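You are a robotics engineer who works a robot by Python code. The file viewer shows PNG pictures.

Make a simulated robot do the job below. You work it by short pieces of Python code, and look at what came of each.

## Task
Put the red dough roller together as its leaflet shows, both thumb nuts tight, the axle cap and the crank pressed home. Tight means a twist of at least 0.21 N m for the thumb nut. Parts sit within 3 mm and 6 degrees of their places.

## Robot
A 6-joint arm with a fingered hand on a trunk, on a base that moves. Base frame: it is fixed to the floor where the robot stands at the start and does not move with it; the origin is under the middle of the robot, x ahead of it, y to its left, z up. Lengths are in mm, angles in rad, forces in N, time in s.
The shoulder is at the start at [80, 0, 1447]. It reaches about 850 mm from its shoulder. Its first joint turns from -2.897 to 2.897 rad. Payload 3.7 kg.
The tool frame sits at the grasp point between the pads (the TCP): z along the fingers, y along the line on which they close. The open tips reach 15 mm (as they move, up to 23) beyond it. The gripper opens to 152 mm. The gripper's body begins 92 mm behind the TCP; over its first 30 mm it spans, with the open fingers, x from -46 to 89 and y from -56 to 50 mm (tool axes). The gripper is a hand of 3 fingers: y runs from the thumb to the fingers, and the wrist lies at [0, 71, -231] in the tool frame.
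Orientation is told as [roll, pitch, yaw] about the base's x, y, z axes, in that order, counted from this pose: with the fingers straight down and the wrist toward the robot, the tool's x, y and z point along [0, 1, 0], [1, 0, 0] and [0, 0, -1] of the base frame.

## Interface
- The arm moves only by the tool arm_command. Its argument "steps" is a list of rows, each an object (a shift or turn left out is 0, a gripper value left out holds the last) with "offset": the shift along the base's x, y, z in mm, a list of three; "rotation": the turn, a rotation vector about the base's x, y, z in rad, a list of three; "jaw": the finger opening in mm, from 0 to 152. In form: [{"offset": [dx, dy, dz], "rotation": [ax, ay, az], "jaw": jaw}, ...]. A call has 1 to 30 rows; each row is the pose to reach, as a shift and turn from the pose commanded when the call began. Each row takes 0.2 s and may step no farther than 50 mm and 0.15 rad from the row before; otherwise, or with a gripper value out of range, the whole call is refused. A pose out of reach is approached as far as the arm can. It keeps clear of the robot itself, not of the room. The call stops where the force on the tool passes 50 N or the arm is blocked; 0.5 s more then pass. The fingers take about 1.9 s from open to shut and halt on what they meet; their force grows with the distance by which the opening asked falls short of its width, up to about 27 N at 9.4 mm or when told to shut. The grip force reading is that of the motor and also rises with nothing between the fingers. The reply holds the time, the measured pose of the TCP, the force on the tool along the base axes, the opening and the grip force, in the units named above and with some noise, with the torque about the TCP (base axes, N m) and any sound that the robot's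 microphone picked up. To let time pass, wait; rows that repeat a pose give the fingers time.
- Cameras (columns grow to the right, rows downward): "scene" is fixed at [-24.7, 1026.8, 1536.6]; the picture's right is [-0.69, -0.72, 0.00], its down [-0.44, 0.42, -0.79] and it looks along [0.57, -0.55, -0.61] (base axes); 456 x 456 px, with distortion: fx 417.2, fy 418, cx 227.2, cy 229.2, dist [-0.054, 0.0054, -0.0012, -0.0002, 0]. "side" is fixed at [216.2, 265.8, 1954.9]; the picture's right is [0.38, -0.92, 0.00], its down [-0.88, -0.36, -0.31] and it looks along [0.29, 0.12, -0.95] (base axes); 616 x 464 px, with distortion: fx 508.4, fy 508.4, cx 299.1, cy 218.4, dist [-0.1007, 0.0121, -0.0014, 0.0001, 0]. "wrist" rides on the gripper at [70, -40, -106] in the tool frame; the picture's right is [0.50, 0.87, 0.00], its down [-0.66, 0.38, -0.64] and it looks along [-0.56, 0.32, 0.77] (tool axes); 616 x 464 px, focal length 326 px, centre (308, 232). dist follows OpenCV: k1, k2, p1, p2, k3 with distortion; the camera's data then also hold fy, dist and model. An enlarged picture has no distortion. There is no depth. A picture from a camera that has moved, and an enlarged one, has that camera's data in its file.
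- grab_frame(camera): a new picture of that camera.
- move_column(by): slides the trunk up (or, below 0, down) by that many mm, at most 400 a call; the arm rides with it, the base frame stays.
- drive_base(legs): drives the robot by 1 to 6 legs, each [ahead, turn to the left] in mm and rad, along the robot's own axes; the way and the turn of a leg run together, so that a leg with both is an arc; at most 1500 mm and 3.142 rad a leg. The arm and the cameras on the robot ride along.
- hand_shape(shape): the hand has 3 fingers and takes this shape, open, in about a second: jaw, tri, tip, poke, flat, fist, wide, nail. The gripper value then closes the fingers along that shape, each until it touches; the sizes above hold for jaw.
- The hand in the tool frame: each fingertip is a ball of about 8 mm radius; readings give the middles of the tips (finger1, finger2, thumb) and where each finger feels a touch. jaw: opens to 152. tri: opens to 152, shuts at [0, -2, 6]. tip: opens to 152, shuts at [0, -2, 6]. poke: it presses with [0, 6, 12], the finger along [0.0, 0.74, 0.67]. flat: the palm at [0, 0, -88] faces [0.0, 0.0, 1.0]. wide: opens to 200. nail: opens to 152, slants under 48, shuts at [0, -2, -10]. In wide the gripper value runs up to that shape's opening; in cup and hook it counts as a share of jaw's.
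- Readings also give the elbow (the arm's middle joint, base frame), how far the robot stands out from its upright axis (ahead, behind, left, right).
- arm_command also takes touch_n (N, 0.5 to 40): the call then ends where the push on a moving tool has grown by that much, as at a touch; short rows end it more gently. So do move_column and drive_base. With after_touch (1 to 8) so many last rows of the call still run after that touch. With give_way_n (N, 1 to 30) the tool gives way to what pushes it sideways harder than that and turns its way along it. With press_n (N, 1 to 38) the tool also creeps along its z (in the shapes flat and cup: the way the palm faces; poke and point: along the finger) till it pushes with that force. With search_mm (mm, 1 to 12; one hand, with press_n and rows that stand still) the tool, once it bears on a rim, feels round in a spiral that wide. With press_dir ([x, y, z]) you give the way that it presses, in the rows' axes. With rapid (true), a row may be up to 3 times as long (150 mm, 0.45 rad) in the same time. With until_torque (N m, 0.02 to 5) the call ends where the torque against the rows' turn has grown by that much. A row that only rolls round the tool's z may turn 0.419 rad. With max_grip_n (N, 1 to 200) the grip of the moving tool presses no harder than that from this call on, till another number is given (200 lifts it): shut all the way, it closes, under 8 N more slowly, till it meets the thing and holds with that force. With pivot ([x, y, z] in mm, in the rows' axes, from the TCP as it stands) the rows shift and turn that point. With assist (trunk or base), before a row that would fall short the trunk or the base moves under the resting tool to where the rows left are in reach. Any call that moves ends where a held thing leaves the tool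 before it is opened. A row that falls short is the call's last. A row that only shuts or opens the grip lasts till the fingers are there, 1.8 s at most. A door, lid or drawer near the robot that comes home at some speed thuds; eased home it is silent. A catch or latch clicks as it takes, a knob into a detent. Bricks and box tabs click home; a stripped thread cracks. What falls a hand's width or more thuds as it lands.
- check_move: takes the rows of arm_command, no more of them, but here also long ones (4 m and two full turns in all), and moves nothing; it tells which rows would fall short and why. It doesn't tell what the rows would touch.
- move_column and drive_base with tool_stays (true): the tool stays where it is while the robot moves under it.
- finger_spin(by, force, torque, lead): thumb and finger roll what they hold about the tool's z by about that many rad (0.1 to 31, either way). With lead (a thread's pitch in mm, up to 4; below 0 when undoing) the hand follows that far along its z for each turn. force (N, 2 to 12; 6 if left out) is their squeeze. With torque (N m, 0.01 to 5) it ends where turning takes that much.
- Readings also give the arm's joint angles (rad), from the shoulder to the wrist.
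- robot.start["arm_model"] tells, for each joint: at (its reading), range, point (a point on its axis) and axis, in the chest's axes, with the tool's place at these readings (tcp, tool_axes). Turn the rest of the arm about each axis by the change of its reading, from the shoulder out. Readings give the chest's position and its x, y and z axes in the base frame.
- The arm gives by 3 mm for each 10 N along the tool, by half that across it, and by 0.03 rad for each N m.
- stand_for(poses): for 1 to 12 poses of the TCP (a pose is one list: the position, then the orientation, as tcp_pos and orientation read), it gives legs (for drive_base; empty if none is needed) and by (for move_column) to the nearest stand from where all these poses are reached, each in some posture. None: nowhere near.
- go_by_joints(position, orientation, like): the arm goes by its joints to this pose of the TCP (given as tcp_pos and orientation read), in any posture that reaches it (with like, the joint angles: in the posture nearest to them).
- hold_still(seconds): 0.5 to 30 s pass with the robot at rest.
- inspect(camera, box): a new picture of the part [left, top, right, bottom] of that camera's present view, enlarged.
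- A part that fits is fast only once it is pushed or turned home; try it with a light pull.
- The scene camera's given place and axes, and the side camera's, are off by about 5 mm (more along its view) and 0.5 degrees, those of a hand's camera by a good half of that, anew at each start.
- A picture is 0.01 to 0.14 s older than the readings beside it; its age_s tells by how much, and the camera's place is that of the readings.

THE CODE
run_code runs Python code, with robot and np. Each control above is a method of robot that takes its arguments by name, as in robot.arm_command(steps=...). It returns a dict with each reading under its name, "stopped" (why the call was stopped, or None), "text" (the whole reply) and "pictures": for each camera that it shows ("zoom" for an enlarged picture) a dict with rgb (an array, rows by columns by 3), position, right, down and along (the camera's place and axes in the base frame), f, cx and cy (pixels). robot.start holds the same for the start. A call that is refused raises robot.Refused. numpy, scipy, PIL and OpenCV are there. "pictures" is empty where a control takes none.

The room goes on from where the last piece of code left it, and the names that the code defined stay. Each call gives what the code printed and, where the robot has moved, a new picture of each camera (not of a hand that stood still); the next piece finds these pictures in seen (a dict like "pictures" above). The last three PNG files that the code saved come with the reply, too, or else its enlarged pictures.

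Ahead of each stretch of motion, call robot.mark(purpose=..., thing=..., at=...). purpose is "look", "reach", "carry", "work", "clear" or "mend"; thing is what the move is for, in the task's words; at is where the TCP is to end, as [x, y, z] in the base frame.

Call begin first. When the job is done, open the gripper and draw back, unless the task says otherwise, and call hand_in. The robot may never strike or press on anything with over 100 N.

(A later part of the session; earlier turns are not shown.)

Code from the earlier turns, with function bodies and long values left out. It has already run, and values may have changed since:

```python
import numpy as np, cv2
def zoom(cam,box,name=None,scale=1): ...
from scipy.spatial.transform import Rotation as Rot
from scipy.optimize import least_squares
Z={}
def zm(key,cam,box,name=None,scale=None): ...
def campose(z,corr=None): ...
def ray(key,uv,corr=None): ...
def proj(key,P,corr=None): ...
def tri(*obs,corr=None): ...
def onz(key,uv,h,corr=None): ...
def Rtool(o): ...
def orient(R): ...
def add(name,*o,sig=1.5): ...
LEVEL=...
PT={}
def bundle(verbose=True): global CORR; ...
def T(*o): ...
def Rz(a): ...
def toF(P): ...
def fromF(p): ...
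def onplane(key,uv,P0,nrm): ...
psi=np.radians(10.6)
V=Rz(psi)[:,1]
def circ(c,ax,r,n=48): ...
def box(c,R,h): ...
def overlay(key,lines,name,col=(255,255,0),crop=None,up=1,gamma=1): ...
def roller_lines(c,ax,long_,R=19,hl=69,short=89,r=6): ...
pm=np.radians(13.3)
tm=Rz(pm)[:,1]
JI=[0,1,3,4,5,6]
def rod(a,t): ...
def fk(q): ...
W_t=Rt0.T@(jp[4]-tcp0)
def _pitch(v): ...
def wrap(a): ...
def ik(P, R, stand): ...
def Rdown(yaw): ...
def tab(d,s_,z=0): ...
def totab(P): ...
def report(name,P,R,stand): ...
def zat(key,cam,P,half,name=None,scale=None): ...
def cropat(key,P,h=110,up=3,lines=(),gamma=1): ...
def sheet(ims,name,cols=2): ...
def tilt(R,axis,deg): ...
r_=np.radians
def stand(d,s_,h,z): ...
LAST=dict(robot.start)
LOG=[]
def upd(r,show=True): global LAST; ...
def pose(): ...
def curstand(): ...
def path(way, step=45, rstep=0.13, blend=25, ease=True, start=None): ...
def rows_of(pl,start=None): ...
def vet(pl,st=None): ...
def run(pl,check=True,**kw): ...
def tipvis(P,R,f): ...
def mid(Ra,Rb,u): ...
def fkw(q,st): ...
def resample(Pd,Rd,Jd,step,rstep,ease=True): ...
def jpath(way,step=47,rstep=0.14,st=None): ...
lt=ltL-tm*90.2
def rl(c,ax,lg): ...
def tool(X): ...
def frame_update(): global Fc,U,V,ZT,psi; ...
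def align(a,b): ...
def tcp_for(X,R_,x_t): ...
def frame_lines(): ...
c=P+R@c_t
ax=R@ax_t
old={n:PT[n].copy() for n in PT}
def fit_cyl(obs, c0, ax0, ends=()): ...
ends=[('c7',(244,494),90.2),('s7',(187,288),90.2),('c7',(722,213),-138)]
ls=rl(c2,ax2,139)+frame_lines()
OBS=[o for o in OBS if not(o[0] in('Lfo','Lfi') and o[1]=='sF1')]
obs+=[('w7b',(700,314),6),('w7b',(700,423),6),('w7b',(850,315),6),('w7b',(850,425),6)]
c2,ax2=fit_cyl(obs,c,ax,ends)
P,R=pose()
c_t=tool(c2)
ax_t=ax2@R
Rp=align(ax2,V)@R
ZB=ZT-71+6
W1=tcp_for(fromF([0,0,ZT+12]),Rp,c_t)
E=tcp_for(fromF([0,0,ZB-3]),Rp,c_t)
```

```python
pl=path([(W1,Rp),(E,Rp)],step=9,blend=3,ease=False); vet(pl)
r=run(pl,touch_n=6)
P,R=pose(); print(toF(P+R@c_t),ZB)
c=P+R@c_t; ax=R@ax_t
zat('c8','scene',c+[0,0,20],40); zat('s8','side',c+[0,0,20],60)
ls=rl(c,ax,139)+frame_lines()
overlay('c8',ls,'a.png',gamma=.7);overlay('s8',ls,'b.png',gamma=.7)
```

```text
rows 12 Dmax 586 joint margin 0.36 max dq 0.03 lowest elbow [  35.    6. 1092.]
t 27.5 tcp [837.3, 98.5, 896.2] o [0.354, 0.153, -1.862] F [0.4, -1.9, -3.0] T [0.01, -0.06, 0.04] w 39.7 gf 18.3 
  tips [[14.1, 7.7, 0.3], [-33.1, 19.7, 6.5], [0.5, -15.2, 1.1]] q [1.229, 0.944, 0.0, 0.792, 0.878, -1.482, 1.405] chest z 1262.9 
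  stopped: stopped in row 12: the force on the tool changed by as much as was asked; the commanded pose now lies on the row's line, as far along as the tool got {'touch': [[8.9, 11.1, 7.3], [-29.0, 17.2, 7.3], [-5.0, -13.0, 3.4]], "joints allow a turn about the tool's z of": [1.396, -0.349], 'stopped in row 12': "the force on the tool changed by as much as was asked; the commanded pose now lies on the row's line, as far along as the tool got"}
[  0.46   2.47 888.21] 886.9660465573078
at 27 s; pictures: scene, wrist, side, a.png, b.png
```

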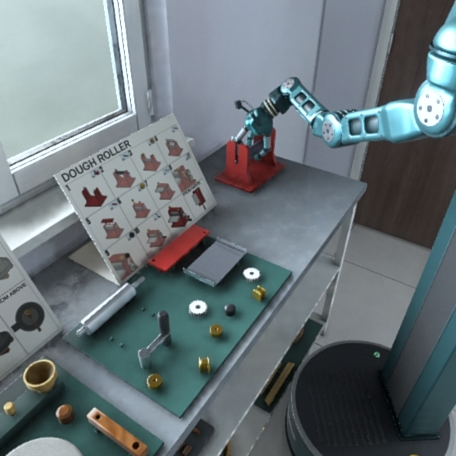

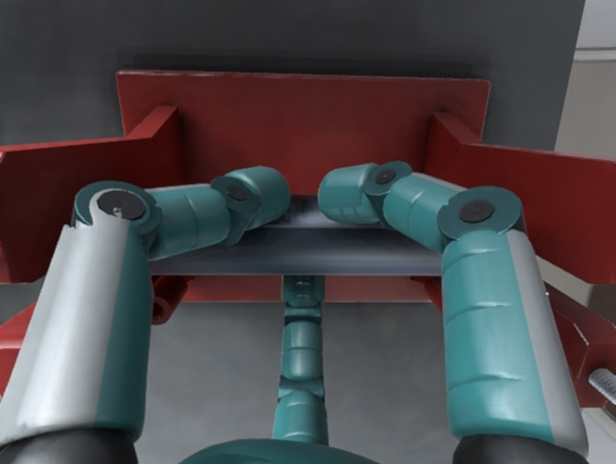

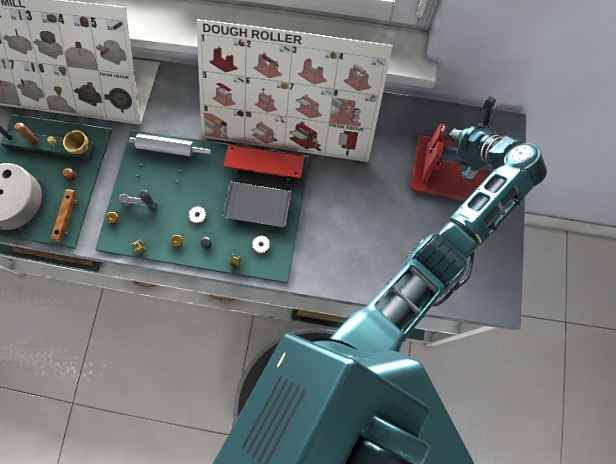

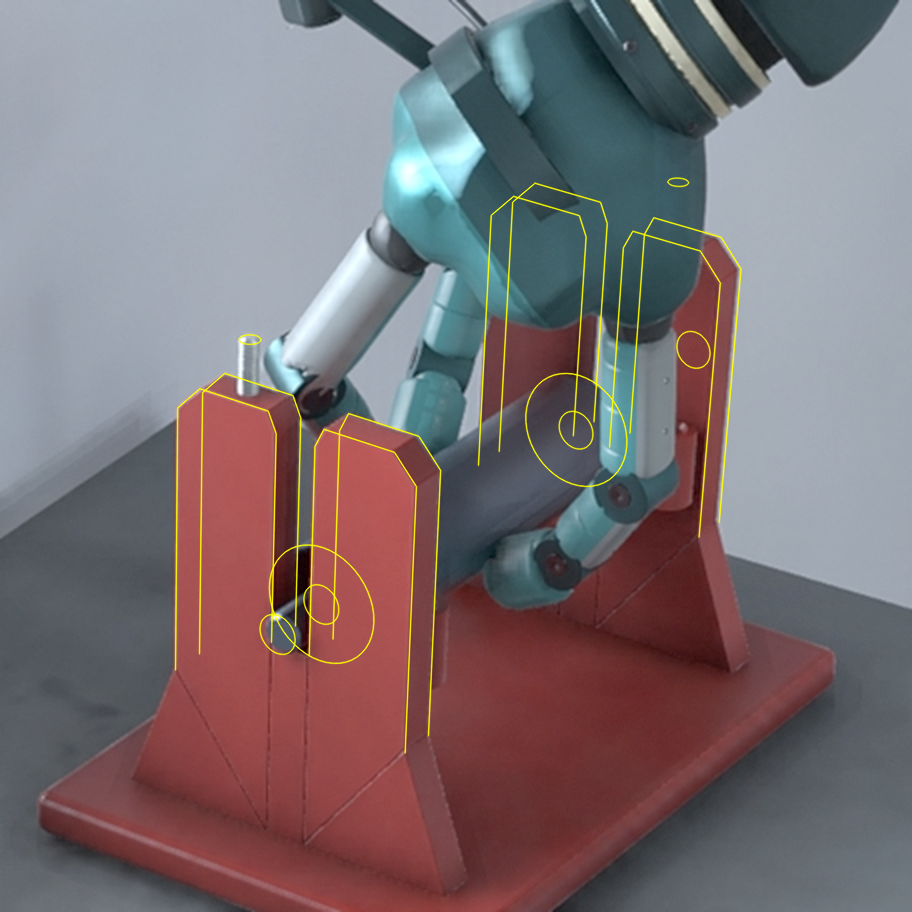

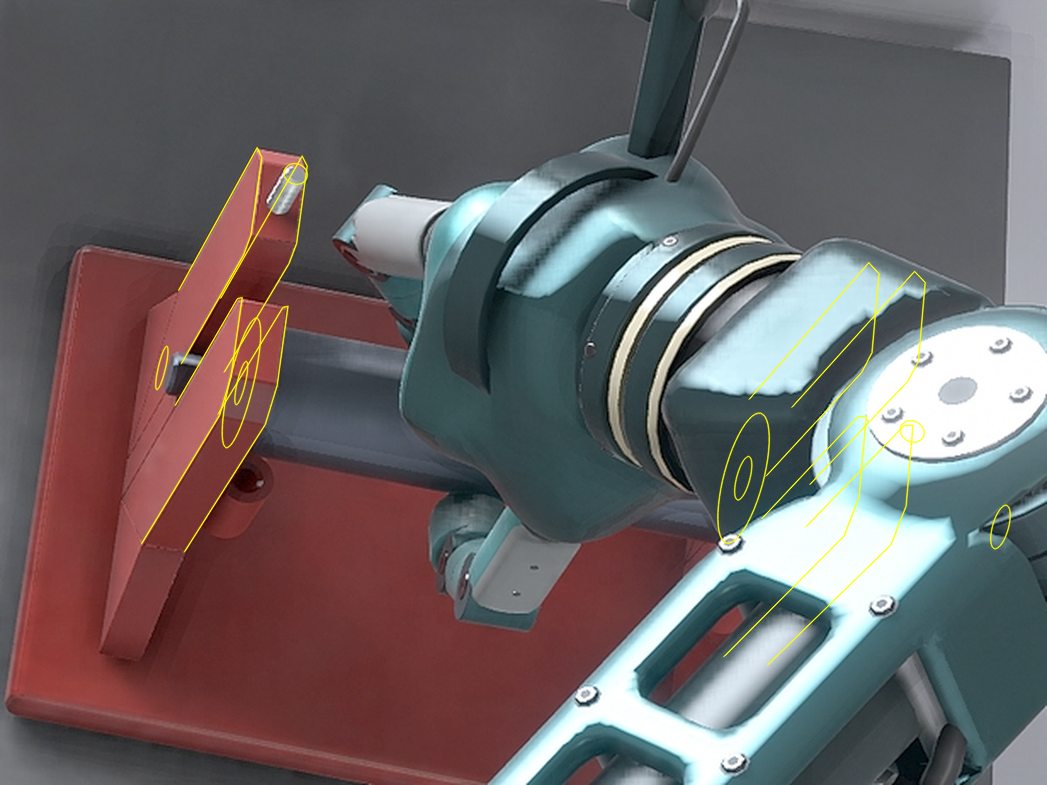

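```python
def blkyaw():
    out=[]
    for k,a,b,n in [('sS',(324,556),(396,521),'blk1'),('sS',(347,610),(421,573),'blk1'),('sG',(416,474),(450,383),'blk2'),('sG',(487,496),(524,406),'blk2')]:
        A,B_=onz(k,a,PT[n][2]+1),onz(k,b,PT[n][2]+1); out.append((np.degrees(np.arctan2(*(B_-A)[1::-1])),(A+B_)/2))
    return out
print(blkyaw(),PT['blk1'],PT['blk2'])
b1,b2=r_(-39.1),r_(3.7)
def Rblk(beta,y,t): return tilt(Rdown(beta+r_(y)),-Rz(beta)[:,1],t)
cs=curstand()
for h in (35,0,-20):
  st=(cs[0],cs[1],pm+r_(h),1263); print('== heading',h)
  for t in (10,16):
    print(' tilt',t)
    report('  pick2',PT['blk2']-[0,0,3],Rblk(b2,-90,t),st); report('  L hi',fromF([0,81,985]),Rblk(psi,-90,t),st); report('  L lo',fromF([0,81,925]),Rblk(psi,-90,t),st)
    report('  pick1',PT['blk1']-[0,0,3],Rblk(b1+np.pi,90,t),st); report('  R hi',fromF([0,-81,985]),Rblk(psi,90,t),st); report('  R lo',fromF([0,-81,925]),Rblk(psi,90,t),st)
```

```text
[(np.float64(-39.285207260887034), array([354.31, 726.69, 836.94])), (np.float64(-38.700390911897045), array([343.86, 713.8 , 836.94])), (np.float64(4.82032659535861), array([405.08, 507.75, 836.92])), (np.float64(2.701915672298057), array([406.6 , 491.22, 836.92]))] [348.48 720.04 835.94] [405.34 499.43 835.92]
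== heading 35
 tilt 10
  pick2 D=321 ('q', array([-0.03, -0.03,  2.29,  0.36, -1.62,  2.45]), 'm 0.27', 'el', array([-189.,  196.,  921.])) flip m -0.66
  L hi D=593 ('q', array([ 1.08,  1.19,  0.68,  0.76, -1.94,  1.34]), 'm 0.07', 'el', array([  86.,   31., 1169.])) flip m -0.98
  L lo D=601 ('q', array([ 1.08,  1.16,  0.53,  0.72, -1.8 ,  1.21]), 'm 0.21', 'el', array([  82.,   32., 1158.])) flip m -0.84
  pick1 D=469 ('q', array([-0.43,  0.43,  1.63, -0.12, -1.35, -2.71]), 'm 0.29', 'el', array([-119.,  332.,  968.])) flip m -0.39
  R hi D=601 ('q', array([ 1.12,  1.26,  0.51, -0.56, -1.33, -1.95]), 'm 0.48', 'el', array([  86.,   19., 1193.])) flip m -0.37
  R lo D=610 
 tilt 16
  pick2 D=313 ('q', array([-0.1 , -0.09,  2.32,  0.25, -1.53,  2.43]), 'm 0.24', 'el', array([-204.,  185.,  920.])) flip m -0.57
  L hi D=572 ('q', array([ 1.1 ,  1.07,  0.93,  0.81, -1.96,  1.36]), 'm 0.04', 'el', array([  71.,   32., 1130.])) flip m -1.00
  L lo D=581 ('q', array([ 1.1 ,  1.01,  0.83,  0.77, -1.85,  1.24]), 'm 0.15', 'el', array([  63.,   36., 1111.])) flip m -0.89
  pick1 D=464 ('q', array([-0.38,  0.41,  1.65, -0.01, -1.31, -2.71]), 'm 0.29', 'el', array([-116.,  320.,  963.])) flip m -0.35
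  R hi D=581 ('q', array([ 1.13,  1.11,  0.83, -0.5 , -1.39, -2.  ]), 'm 0.62', 'el', array([  71.,   21., 1144.])) flip m -0.43
  R lo D=590 ('q', array([ 1.13,  1.06,  0.72, -0.52, -1.24, -1.91]), 'm 0.68', 'el', array([  65.,   24., 1127.])) flip m -0.28
== heading 0
 tilt 10
  pick2 D=336 ('q', array([-0.81,  0.02,  2.23,  0.25, -1.57,  2.57]), 'm 0.34', 'el', array([-164.,  166.,  923.])) flip m -0.61
  L hi D=560 ('q', array([ 0.41,  1.03,  1.04,  0.81, -2.04,  1.54]), 'm -0.03', 'el', array([  91.,   11., 1118.])) flip m -1.08
  L lo D=569 ('q', array([ 0.41,  0.96,  0.96,  0.77, -1.93,  1.42]), 'm 0.07', 'el', array([  81.,   15., 1096.])) flip m -0.97
  pick1 D=500 ('q', array([-1.12,  0.53,  1.46, -0.17, -1.29, -2.63]), 'm 0.37', 'el', array([-105.,  318.,  986.])) flip m -0.33
  R hi D=568 ('q', array([ 0.45,  1.06,  0.97, -0.57, -1.57, -2.04]), 'm 0.44', 'el', array([  91.,   -1., 1128.])) flip m -0.61
  R lo D=576 ('q', array([ 0.45,  0.99,  0.88, -0.58, -1.44, -1.96]), 'm 0.56', 'el', array([  82.,    4., 1107.])) flip m -0.48
 tilt 16
  pick2 D=330 ('q', array([-0.89, -0.02,  2.25,  0.13, -1.5 ,  2.57]), 'm 0.31', 'el', array([-176.,  157.,  921.])) flip m -0.54
  L hi D=539 ('q', array([ 0.43,  0.95,  1.2 ,  0.85, -2.03,  1.53]), 'm -0.02', 'el', array([  77.,   12., 1093.])) flip m -1.07
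  L lo D=548 ('q', array([ 0.43,  0.87,  1.13,  0.8 , -1.92,  1.41]), 'm 0.08', 'el', array([  64.,   18., 1070.])) flip m -0.96
  pick1 D=493 ('q', array([-1.07,  0.5 ,  1.5 , -0.07, -1.25, -2.63]), 'm 0.37', 'el', array([-101.,  305.,  980.])) flip m -0.29
  R hi D=547 ('q', array([ 0.46,  0.97,  1.14, -0.53, -1.57, -2.04]), 'm 0.44', 'el', array([  77.,    1., 1100.])) flip m -0.61
  R lo D=556 ('q', array([ 0.46,  0.9 ,  1.07, -0.53, -1.44, -1.96]), 'm 0.57', 'el', array([  65.,    6., 1078.])) flip m -0.48
== heading -20
 tilt 10
  pick2 D=355 ('q', array([-1.21,  0.09,  2.15,  0.22, -1.55,  2.61]), 'm 0.39', 'el', array([-157.,  157.,  926.])) flip m -0.59
  L hi D=554 ('q', array([ 0.01,  1.01,  1.08,  0.81, -2.03,  1.59]), 'm -0.02', 'el', array([  89.,   -1., 1111.])) flip m -1.07
  L lo D=563 ('q', array([ 0.01,  0.94,  1.01,  0.77, -1.92,  1.48]), 'm 0.08', 'el', array([  78.,    3., 1089.])) flip m -0.96
  pick1 D=524 ('q', array([-1.48,  0.61,  1.3 , -0.19, -1.23, -2.6 ]), 'm 0.40', 'el', array([-103.,  312., 1004.])) flip m -0.27
  R hi D=561 ('q', array([ 0.05,  1.04,  1.03, -0.59, -1.62, -2.03]), 'm 0.38', 'el', array([  89.,  -13., 1119.])) flip m -0.66
  R lo D=570 ('q', array([ 0.05,  0.96,  0.95, -0.59, -1.5 , -1.94]), 'm 0.51', 'el', array([  78.,   -8., 1097.])) flip m -0.54
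 tilt 16
  pick2 D=349 ('q', array([-1.28,  0.05,  2.18,  0.1 , -1.49,  2.6 ]), 'm 0.39', 'el', array([-168.,  149.,  924.])) flip m -0.53
  L hi D=533 ('q', array([ 0.03,  0.93,  1.25,  0.84, -2.01,  1.58]), 'm -0.00', 'el', array([  75.,   -0., 1087.])) flip m -1.05
  L lo D=542 ('q', array([ 0.03,  0.85,  1.18,  0.8 , -1.91,  1.46]), 'm 0.10', 'el', array([  61.,    5., 1063.])) flip m -0.95
  pick1 D=517 ('q', array([-1.44,  0.58,  1.35, -0.08, -1.19, -2.61]), 'm 0.40', 'el', array([-99., 299., 996.])) flip m -0.23
  R hi D=540 ('q', array([ 0.06,  0.95,  1.2 , -0.55, -1.61, -2.01]), 'm 0.39', 'el', array([  75.,  -12., 1093.])) flip m -0.65
  R lo D=549 ('q', array([ 0.06,  0.87,  1.13, -0.55, -1.49, -1.94]), 'm 0.52', 'el', array([  62.,   -6., 1070.])) flip m -0.53
at 27 s; pictures: none, as the robot has not moved
```

```python
def uncrop(key,P,uv,h=130,up=2,off=(0,0)):
    u,v=np.round(proj(key,P)).astype(int); return (u-h+(uv[0]-off[0]+.5)/up-.5,v-h+(uv[1]-off[1]+.5)/up-.5)
print('gear top',PT['gear1'],'nut',PT['nut1'],'roller',tri(('sR',(120,447)),('cR',(259,763)))[0],tri(('sR',(986,580)),('cR',(848,215)))[0])
def blk_lines(c,beta,h=25,R=None):
    # c: middle of the core's top
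    R=Rz(beta) if R is None else R; m=np.array(c)-R[:,2]*h/2
    return box(m+R[:,1]*8.5,R,[12,2,h/2-1.5])+box(m-R[:,1]*8.5,R,[12,2,h/2-1.5])+box(m,R,[6,6.5,h/2])
sheet([cropat(k,PT[n]-[0,0,12],170,1.5,blk_lines(PT[n],b)) for k,n,b in [('sb1','blk1',b1),('cb1','blk1',b1),('sb2','blk2',b2),('cb2','blk2',b2)]],'a.png')
P,R=pose(); f2=R@np.array([-.866,.5,0])
Rb2=Rblk(b2,-90,16)
def blk_tcp(top,R_,depth=8.5,yo=-5): return np.array(top)-[0,0,depth]-R_@np.array([0,yo,5.5])
G=blk_tcp(PT['blk2'],Rb2); Hh=G+[0,0,45]
pl=[(P,R,70)]+path([(P+f2*7-R[:,2]*8,R,70),(P+f2*7-R[:,2]*55,R,70),(fromF([-140,10,965]),mid(R,Rb2,.2),62),(Hh+[0,0,25]-tm*60,Rb2,48),(Hh,Rb2,48)],step=46,blend=35)
pl=[(p,R_,70 if i<3 else j) for i,(p,R_,j) in enumerate(pl)]
vet(pl); print(np.array([toF(p) for p,_,_ in pl]).round().T); print(robot.check_move(steps=rows_of(pl))['text'][:300])
```

```text
gear top [473.59 629.77 822.43] nut [395.68 645.33 827.38] roller [512.28 852.58 831.04] [565.81 630.51 828.4 ]
rows 18 Dmax 586 joint margin -9.00 max dq 0.78 lowest elbow [-185.  198.  921.]
[[  13.    1.  -26.  -65. -108. -143. -164. -183. -202. -221. -241. -260. -279. -298. -317. -332. -338. -339.]
 [   4.    4.    6.    7.    9.   25.   60.   99.  138.  177.  216.  256.  295.  334.  373.  413.  453.  473.]
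 [ 896.  912.  941.  953.  960.  962.  957.  951.  945.  939.  933.  927.  921.  915.  909.  901.  886.  878.]]
would fall short: row 6, 7, 8, 9, 10, 11, 12, 13, 14, 15, 16, 17 (row 6: joint 5 at its end (1 is at the shoulder); short by 11.0 mm and 0.017 rad; another posture of the arm reaches the last pose; with assist the robot looks for a place from which the rows are in reach)
fingertips at the last pose,
at 27 s; pictures: scene, wrist, side, a.png
```

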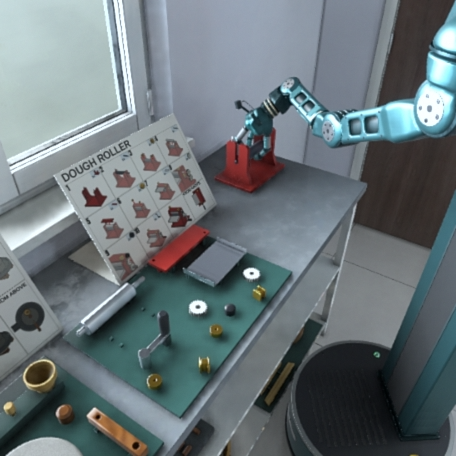

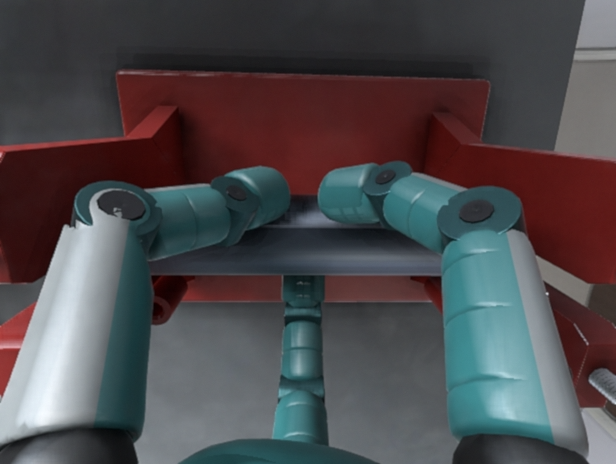

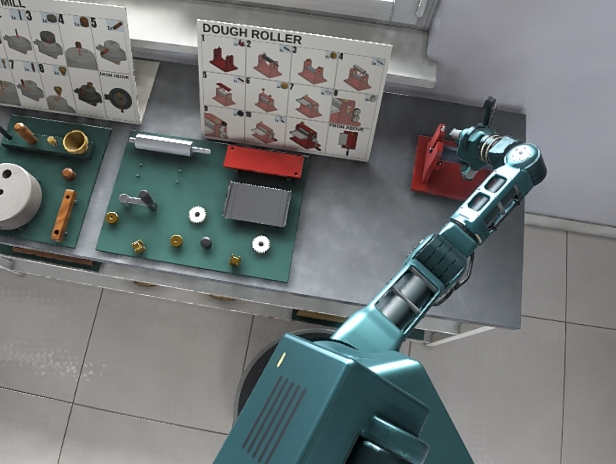

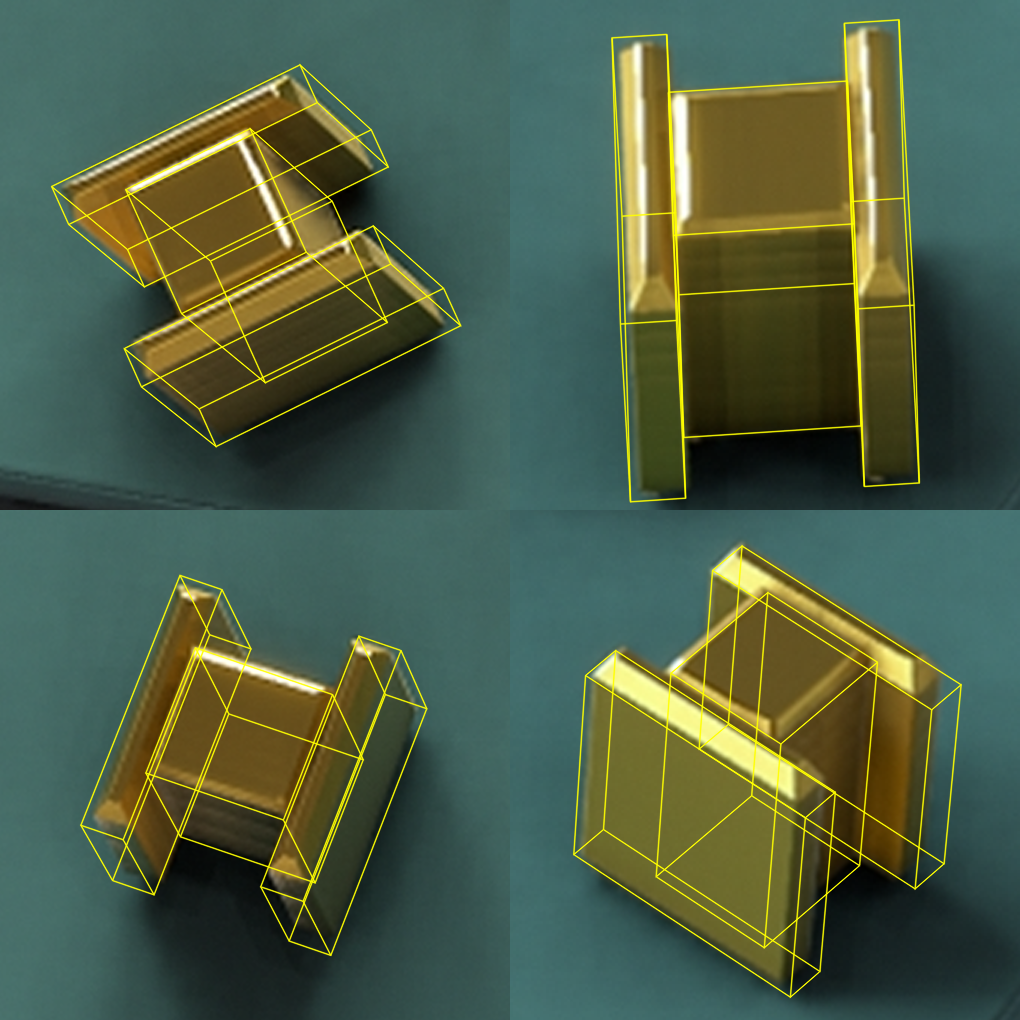

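```python
def hand_spheres(P,R,jaw):
    r=jaw/2+8; kn=np.interp(r,[8,20,45,84,110],[46,52,65,68,78]); di=np.interp(r,[8,20,45,84,110],[24,33,52,80,103]); S=[]
    for az in (30,150,-90):
        e=np.array([np.cos(r_(az)),np.sin(r_(az)),0]); zz=np.array([0,0,1.])
        ch=[e*38-zz*90,e*kn-zz*45,e*di-zz*15,e*(r+1)+zz*6]
        for a,b in zip(ch[:-1],ch[1:]):
            for u in (0,.33,.66): S.append((a+(b-a)*u,11))
        S.append((ch[-1],9))
    S+=[(np.array([0,0,-135.]),50),(np.array([76,-44,-116.]),24),(np.array([0,28,-180.]),45),(W_t,45)]
    return np.array([P+R@c for c,_ in S]),np.array([r for _,r in S])
def obstacles():
    Rm=Rz(pm);Rf=Rz(psi); O={}
    O['table']=(tab(283,600,790),Rm,[283,870,21])
    O['plateL']=(fromF([0,81,885]),Rf,[41,6,67]);O['plateR']=(fromF([0,-81,885]),Rf,[41,6,67])
    O['studL']=(fromF([20,81,960]),Rf,[3,3,9]);O['studR']=(fromF([-20,-81,960]),Rf,[3,3,9])
    Rl=Rm@Rot.from_euler('y',np.arctan2(148,262)).as_matrix(); O['leaflet']=(tab(420,330,938),Rl,[3,213,152])
    O['leaflet2']=(tab(420,950,938),Rl,[3,213,152])
    O.update(EXTRA); return O
EXTRA={'handle':(PT['handle']-[0,0,45],Rz(pm),[12,12,46]),'tray':(tab(185,362,830),Rz(pm),[46,74,16]),'top':(tab(291,370,826),Rz(pm),[28,94,14]),'light':(lt,Rz(pm),[18,70,18]),'dark':(fromF([0,0,887]),Rz(psi),[16,69,18])}
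def clear(pl,st=None,skip=(),jaw=None):
    st=st or curstand(); O=obstacles(); best={}; j0=LAST['gripper_width'] if jaw is None else jaw
    prev=pose() if st==curstand() else pl[0][:2]
    for i,(p,R,j) in enumerate(pl):
        j0=j if j is not None else j0
        for u in (.33,.66,1):
            pp=prev[0]+(p-prev[0])*u; C,rad=hand_spheres(pp,R,j0)
            o,D=ik(pp,R,st)
            if o:
                el=o[0][2]; w=pp+R@W_t; C=np.r_[C,[el+(w-el)*k for k in (0,.25,.5,.75)]]; rad=np.r_[rad,[60,55,50,45]]
            for n,(c,Rb,h) in O.items():
                if n in skip: continue
                q=np.abs((C-c)@Rb)-h; d=(np.linalg.norm(np.maximum(q,0),axis=1)+np.minimum(q.max(1),0)-rad)
                if n not in best or d.min()<best[n][0]: best[n]=(round(float(d.min())),i,int(d.argmin()))
        prev=(p,R)
    print('clear',{n:v for n,v in best.items() if v[0]<30})
def jpath2(pre,way,**kw):
    # rows 'pre' first, then a joint-space path from their end
    global LAST
    keep=LAST
    LAST=dict(keep); LAST['tcp_pos']=pre[-1][0]; LAST['orientation']=orient(pre[-1][1])
    js=[j for _,_,j in pre if j is not None]
    if js: LAST['gripper_width']=js[-1]
    try: out=jpath(way,**kw)
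    finally: LAST=keep
    return pre+out
P,R=pose()
pre=[(P,R,70),(P+f2*6-R[:,2]*4,R,70),(P+f2*7-R[:,2]*22,R,70)]
pl=jpath2(pre,[(fromF([-75,5,955]),tilt(R,-V,8),66),(tab(150,130,925),tilt(Rdown(r_(-120)),[.2,-1,0],26),56),(Hh,Rb2,48)])
vet(pl); clear(pl); print(np.array([toF(p) for p,_,_ in pl]).round().T); print(robot.check_move(steps=rows_of(pl))['text'][:300])
```

```text
rows 18 Dmax 586 joint margin 0.11 max dq 0.31 lowest elbow [-183.  203.  921.]
clear {'plateL': (3, 2, 23), 'plateR': (15, 1, 3), 'studL': (5, 2, 23), 'studR': (17, 3, 3), 'dark': (-1, 2, 28)}
[[  13.    6.   -1.  -17.  -56.  -92. -118. -143. -169. -194. -215. -224. -234. -249. -269. -293. -323. -339.]
 [   4.    4.    4.   -4.   -4.   23.   60.   98.  136.  174.  214.  257.  300.  343.  384.  422.  457.  473.]
 [ 896.  898.  914.  929.  951.  954.  948.  942.  938.  934.  927.  913.  903.  895.  888.  883.  879.  878.]]
every row is in reach
fingertips at the last pose, as now bent (base frame): [[418.0, 486.0, 884.0], [375.0, 473.0, 864.0], [404.0, 510.0, 878.0]]
at 27 s; pictures: scene, wrist, side
```

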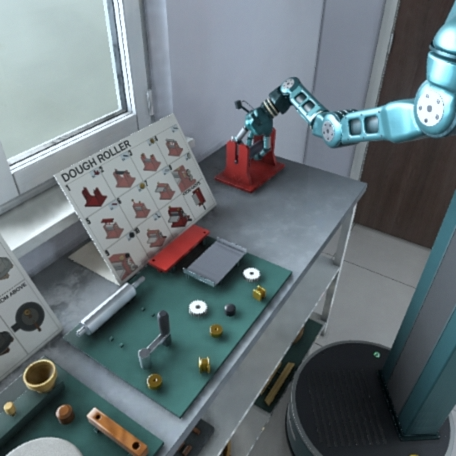

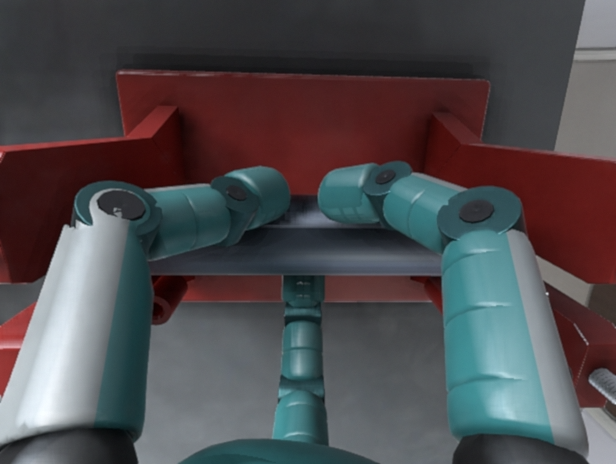

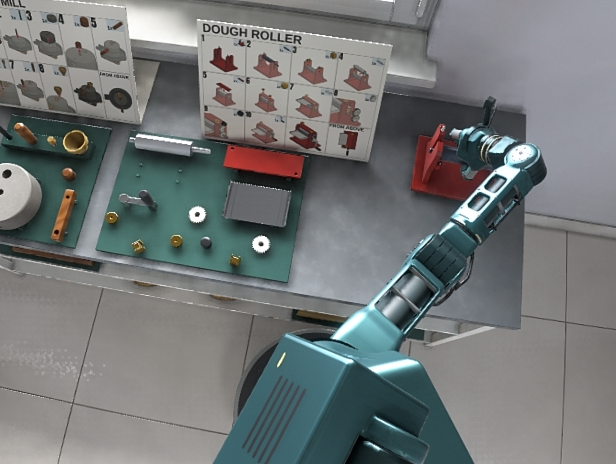

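```python
P,R=pose()
pre=[(P,R,67),(P+f2*6-R[:,2]*4-V*3,R,67),(P+f2*7-R[:,2]*24-V*4,R,67)]
pl=jpath2(pre,[(fromF([-75,0,957]),tilt(R,-V,8),64),(tab(150,130,925),tilt(Rdown(r_(-120)),[.2,-1,0],26),56),(Hh,Rb2,48)])
vet(pl); clear(pl)
robot.mark(purpose='clear',thing='dark roller',at=pl[5][0].round().tolist())
robot.mark(purpose='reach',thing='brass block',at=G.round().tolist())
r=run(pl)
zat('c9','scene',fromF([0,0,900]),40); zat('s9','side',fromF([0,-10,900]),60)
ls=rl(fromF([0,0,ZB]),V,139)+frame_lines()
overlay('c9',ls,'a.png',gamma=.7);overlay('s9',ls,'b.png',gamma=.7)
zat('w9','wrist',PT['blk2'],130,None,2); overlay('w9',blk_lines(PT['blk2'],b2),'c.png')
```

```text
rows 18 Dmax 586 joint margin 0.11 max dq 0.31 lowest elbow [-183.  203.  921.]
clear {'plateL': (3, 0, 23), 'plateR': (12, 1, 3), 'studL': (7, 0, 23), 'studR': (14, 3, 4), 'dark': (-1, 2, 28)}
t 32.2 tcp [403.5, 492.3, 880.6] o [0.282, -0.007, -1.508] F [-0.3, -0.7, 0.8] T [0.01, -0.03, 0.03] w 48.3 gf 0.1 
  tips [[27.9, 16.4, 6.6], [-28.1, 15.9, 6.0], [-0.4, -32.6, 6.1]] q [-0.106, 0.0, 0.0, 2.463, 0.244, -1.752, 2.485] chest z 1262.3 
  stopped: None {"joints allow a turn about the tool's z of": [0.524, -0.349]}
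at 32 s; pictures: scene, wrist, side, a.png, b.png, c.png
```

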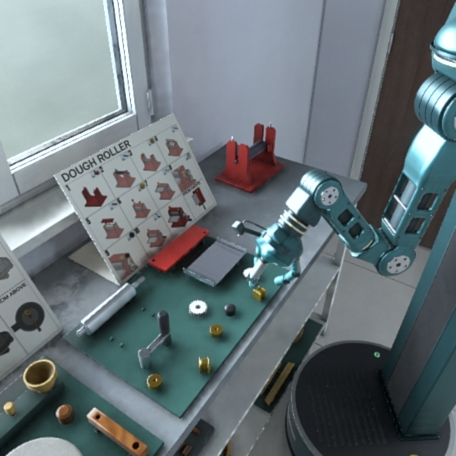

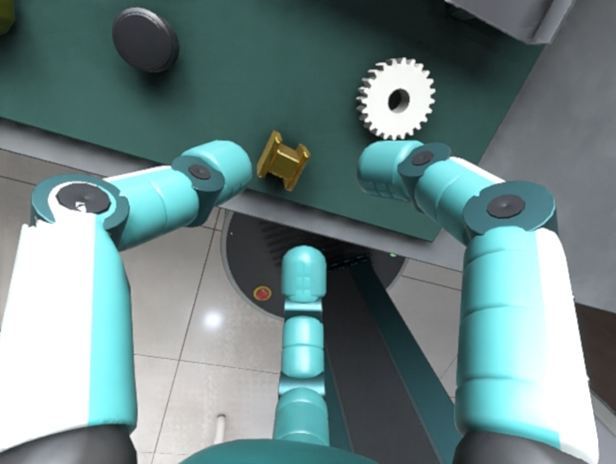

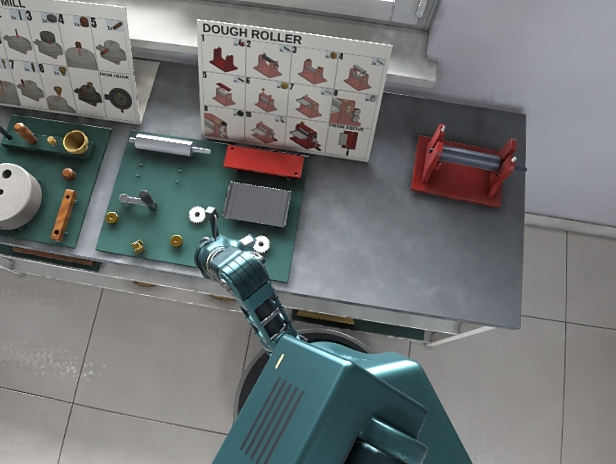

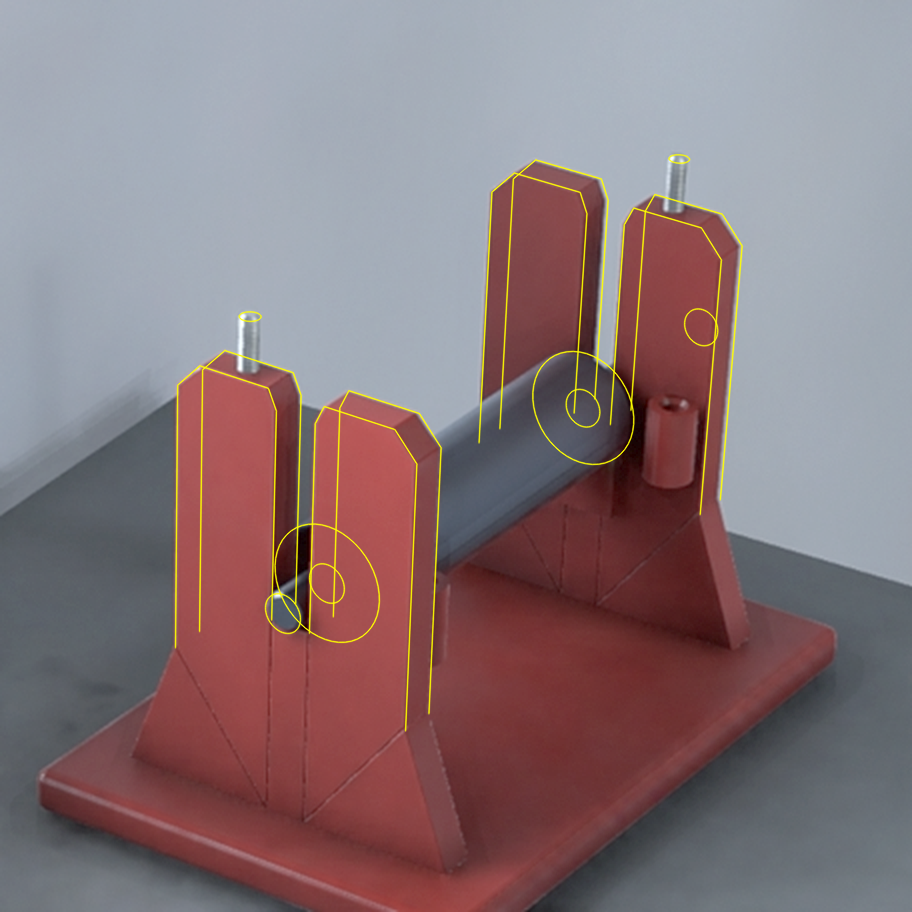

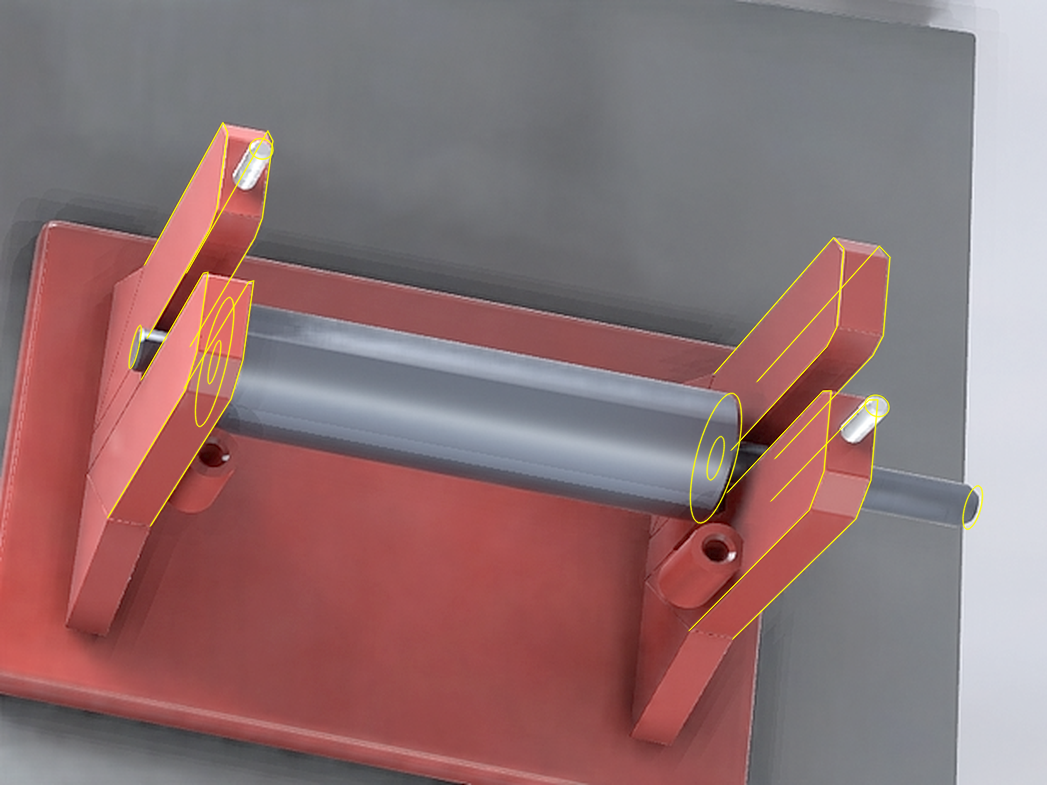

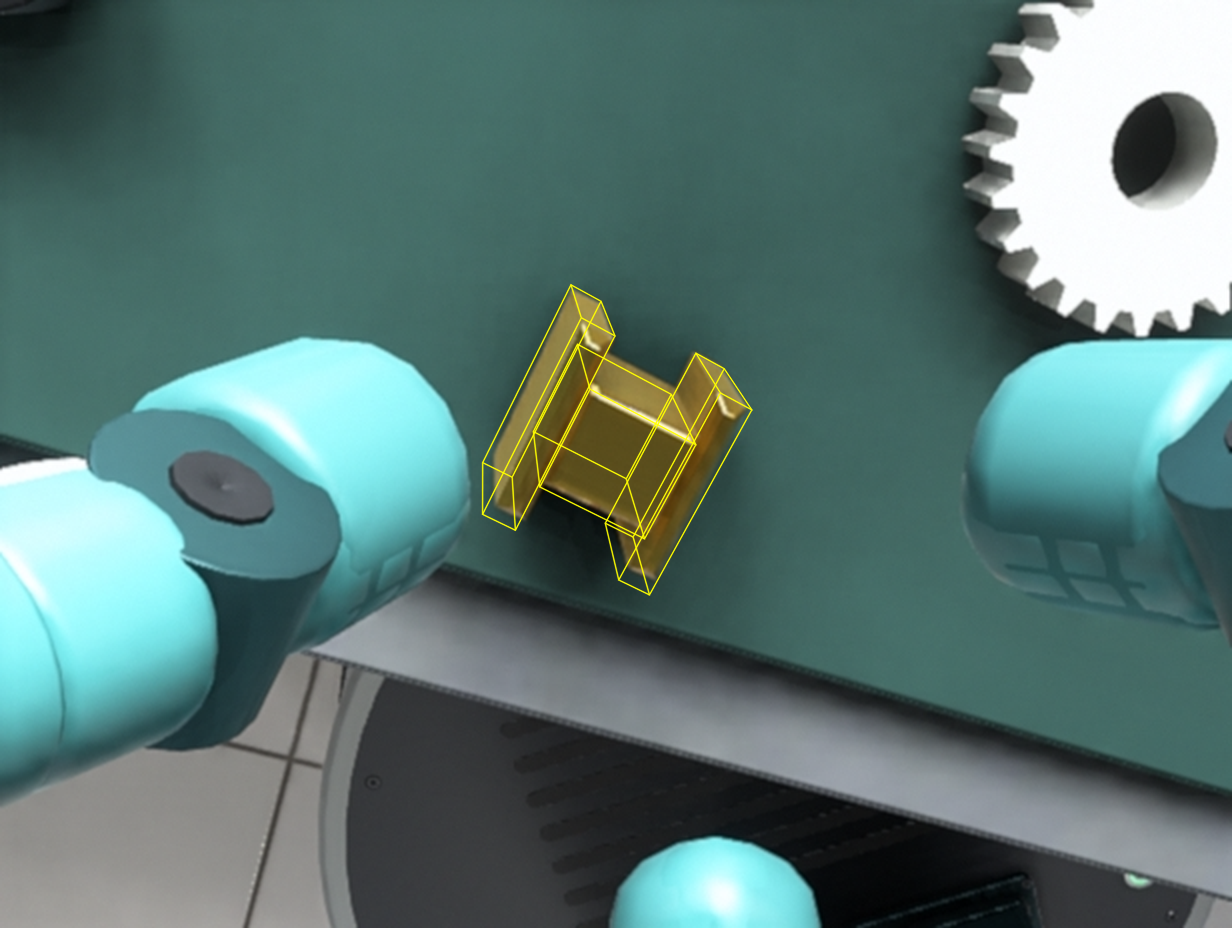

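```python
def blk_lines(c,beta,h=25,R=None):
    R=Rz(beta) if R is None else R; m=np.array(c)-R[:,2]*h/2
    return box(m+R[:,1]*8.15,R,[11,1.65,h/2-1.8])+box(m-R[:,1]*8.15,R,[11,1.65,h/2-1.8])+box(m,R,[6,6.5,h/2])
pl=path([(G+[0,0,12],Rb2,40),(G,Rb2,40)],step=16,blend=3); vet(pl); clear(pl)
r=run(pl); print(pose()[0]-G)
```

```text
rows 4 Dmax 309 joint margin 0.12 max dq 0.07 lowest elbow [-207.  182.  919.]
clear {'table': (0, 3, 19)}
t 33.5 tcp [404.7, 495.8, 830.7] o [0.278, 0.004, -1.509] F [0.3, 0.3, 1.2] T [-0.02, 0.0, 0.01] w 40.1 gf 0.1 
  tips [[24.6, 13.3, 7.3], [-25.0, 14.6, 5.6], [-0.5, -28.9, 6.7]] q [-0.099, -0.101, 0.0, 2.33, 0.253, -1.518, 2.429] chest z 1262.3 
  stopped: None {'touch': [None, [-25.3, 9.8, 16.4], None], "joints allow a turn about the tool's z of": [0.524, -0.698]}
[ 0.55  1.46 -2.  ]
at 33 s; pictures: scene, wrist, side
```

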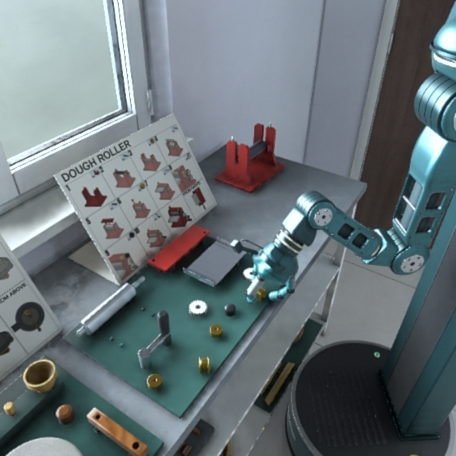

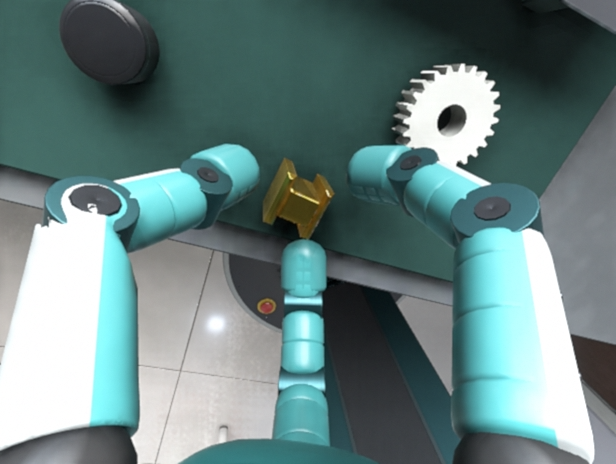

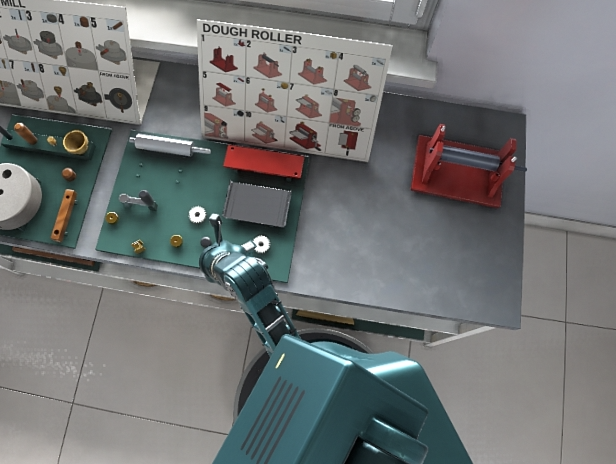

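```python
def camRP(z):
    Rc=np.array([z['right'],z['down'],z['along']]).T; u,_,vt=np.linalg.svd(Rc); return np.array(z['position'],float),u@vt
samples=[(robot.start['pictures']['wrist'],LOG[0] if False else robot.start)]
for k,i in [('w1',0),('w2',1),('w7',None)]:
    pass
def rel(z,r):
    p,Rc=camRP(z); P=np.array(r['tcp_pos']);R=Rtool(r['orientation']); return R.T@(p-P),R.T@Rc
byt={l['time_s']:l for l in LOG}
for k,r in [('start',robot.start),('w1',byt[4.6]),('w2',byt[9.7]),('w5',byt[16.9]),('w6',byt[18.1]),('w7',byt[22.5]),('w9',byt[32.2]),('now',LAST)]:
    z=robot.start['pictures']['wrist'] if k=='start' else robot.grab_frame(camera='wrist')['pictures']['wrist'] if k=='now' else Z[k]
    t,Rr=rel(z,r)
    if k=='start': Rc0=Rr
    print(k,t,Rot.from_matrix(Rr@Rc0.T).as_rotvec()*1000)
print(rel(LAST['pictures']['wrist'],LAST)[0] if 'wrist' in LAST['pictures'] else None)
```

```text
start [  69.36  -41.28 -106.16] [0. 0. 0.]
w1 [  71.63  -41.95 -107.29] [ 0.55 -0.42 -2.54]
w2 [  67.9   -38.53 -107.17] [ 3.28 -0.17 -2.78]
w5 [  67.97  -41.14 -106.93] [ 1.84  0.44 -2.89]
w6 [  68.63  -40.09 -106.89] [ 3.55  1.65 -0.32]
w7 [  69.32  -41.7  -109.12] [-1.    2.47 -2.35]
w9 [  68.5   -39.58 -107.77] [-1.06  1.1  -1.1 ]
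now [  68.52  -41.21 -107.15] [ 1.86  1.88 -0.22]
None
at 33 s; pictures: none, as the robot has not moved
```

```python
def fk_read(r):
    q=np.array(r['joint angles'])[JI]; p,R,_,_=fk(q); A=np.array(r['chest axes']).T; return np.array(r['chest position'])+A@p,A@R
data=[]
for k,r in [('start',robot.start),('w1',byt[4.6]),('w2',byt[9.7]),('w3',byt[14.0]),('w4',byt[14.6]),('w5',byt[16.9]),('w6',byt[18.1]),('w7',byt[22.5]),('w9',byt[32.2]),('now',LAST)]:
    z=robot.start['pictures']['wrist'] if k=='start' else robot.grab_frame(camera='wrist')['pictures']['wrist'] if k=='now' else Z[k]
    p,Rc=camRP(z); P=np.array(r['tcp_pos']);R=Rtool(r['orientation']); Pf,Rf=fk_read(r)
    print(k,'cam-tcp',p-(P+R@[69,-41,-107]),' fk-tcp',Pf-P,' cam-fk',p-(Pf+Rf@[69,-41,-107]), 'rot fk-tcp',Rot.from_matrix(Rf@R.T).as_rotvec()*1000)
print(seen['wrist']['position'],z['position'])
```

```text
start cam-tcp [-0.28  0.36 -0.84]  fk-tcp [-0.1  -0.1  -0.54]  cam-fk [-0.1   0.61 -0.37] rot fk-tcp [0.83 0.3  1.54]
w1 cam-tcp [-2.59  1.05  0.29]  fk-tcp [-0.62 -0.21 -0.76]  cam-fk [-1.84  1.48  1.11] rot fk-tcp [ 0.66 -0.88  1.86]
w2 cam-tcp [-1.76 -2.05  0.17]  fk-tcp [ 0.28 -0.33  0.15]  cam-fk [-1.95 -1.61 -0.06] rot fk-tcp [ 1.2  -0.73  0.15]
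w3 cam-tcp [-1.02  0.52  0.42]  fk-tcp [ 1.09 -0.34  0.33]  cam-fk [-2.07  0.71  0.07] rot fk-tcp [-1.16 -0.45  0.42]
w4 cam-tcp [-0.98 -0.26 -1.5 ]  fk-tcp [-0.11 -0.18 -0.63]  cam-fk [-0.94 -0.14 -0.81] rot fk-tcp [-0.25  0.75  0.43]
w5 cam-tcp [-0.94  0.43 -0.07]  fk-tcp [-0.6   0.03  0.3 ]  cam-fk [-0.32  0.29 -0.38] rot fk-tcp [ 0.01 -0.04  1.38]
w6 cam-tcp [-0.61 -0.77 -0.11]  fk-tcp [-0.45  0.71 -0.33]  cam-fk [-0.03 -1.41  0.11] rot fk-tcp [ 0.82 -1.25  0.2 ]
w7 cam-tcp [-0.3   0.48  2.18]  fk-tcp [0.02 1.06 2.21]  cam-fk [ 0.09 -0.81 -0.11] rot fk-tcp [-1.52 -3.04  0.93]
w9 cam-tcp [-0.6  -1.46  0.62]  fk-tcp [-0.94  0.4   0.5 ]  cam-fk [ 0.59 -1.72 -0.  ] rot fk-tcp [ 1.1  -2.18 -0.36]
now cam-tcp [-0.51  0.18  0.01]  fk-tcp [-0.48  0.75 -0.32]  cam-fk [ 0.15 -0.33  0.19] rot fk-tcp [ 1.98 -1.45  0.06]
[438.6 538.7 952.7] [438.6 538.7 952.7]
at 33 s; pictures: none, as the robot has not moved
```

```python
r=upd(robot.arm_command(steps=[{'offset':[-0.4,-1.0,2.8]},{'offset':[-0.4,-1.0,2.8],'jaw':0},{'offset':[-0.4,-1.0,2.8],'jaw':0},{'offset':[-0.4,-1.0,2.8],'jaw':0}],max_grip_n=7))
print(pose()[0]-G)
zm('w10','wrist',[210,125,400,268],None,1.6); overlay('w10',blk_lines(PT['blk2'],b2),'a.png')
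```

```text
t 35.4 tcp [404.1, 493.3, 834.0] o [0.278, 0.006, -1.509] F [-0.4, 0.2, 0.2] T [-0.01, -0.02, -0.01] w 22.1 gf 5.2 
  tips [[17.3, 10.5, 5.7], [-11.6, 7.0, 3.3], [0.3, -18.6, 5.4]] q [-0.096, -0.101, 0.0, 2.344, 0.255, -1.532, 2.429] chest z 1262.3 
  stopped: None {'mean force': [0.1, -0.03, 0.08], 'touch': [[14.3, 3.9, 4.4], [-3.9, 6.7, 6.4], [1.6, -13.3, 6.3]], "joints allow a turn about the tool's z of": [0.524, -0.698]}
[-0.05 -1.04  1.3 ]
at 35 s; pictures: scene, wrist, side, a.png
```

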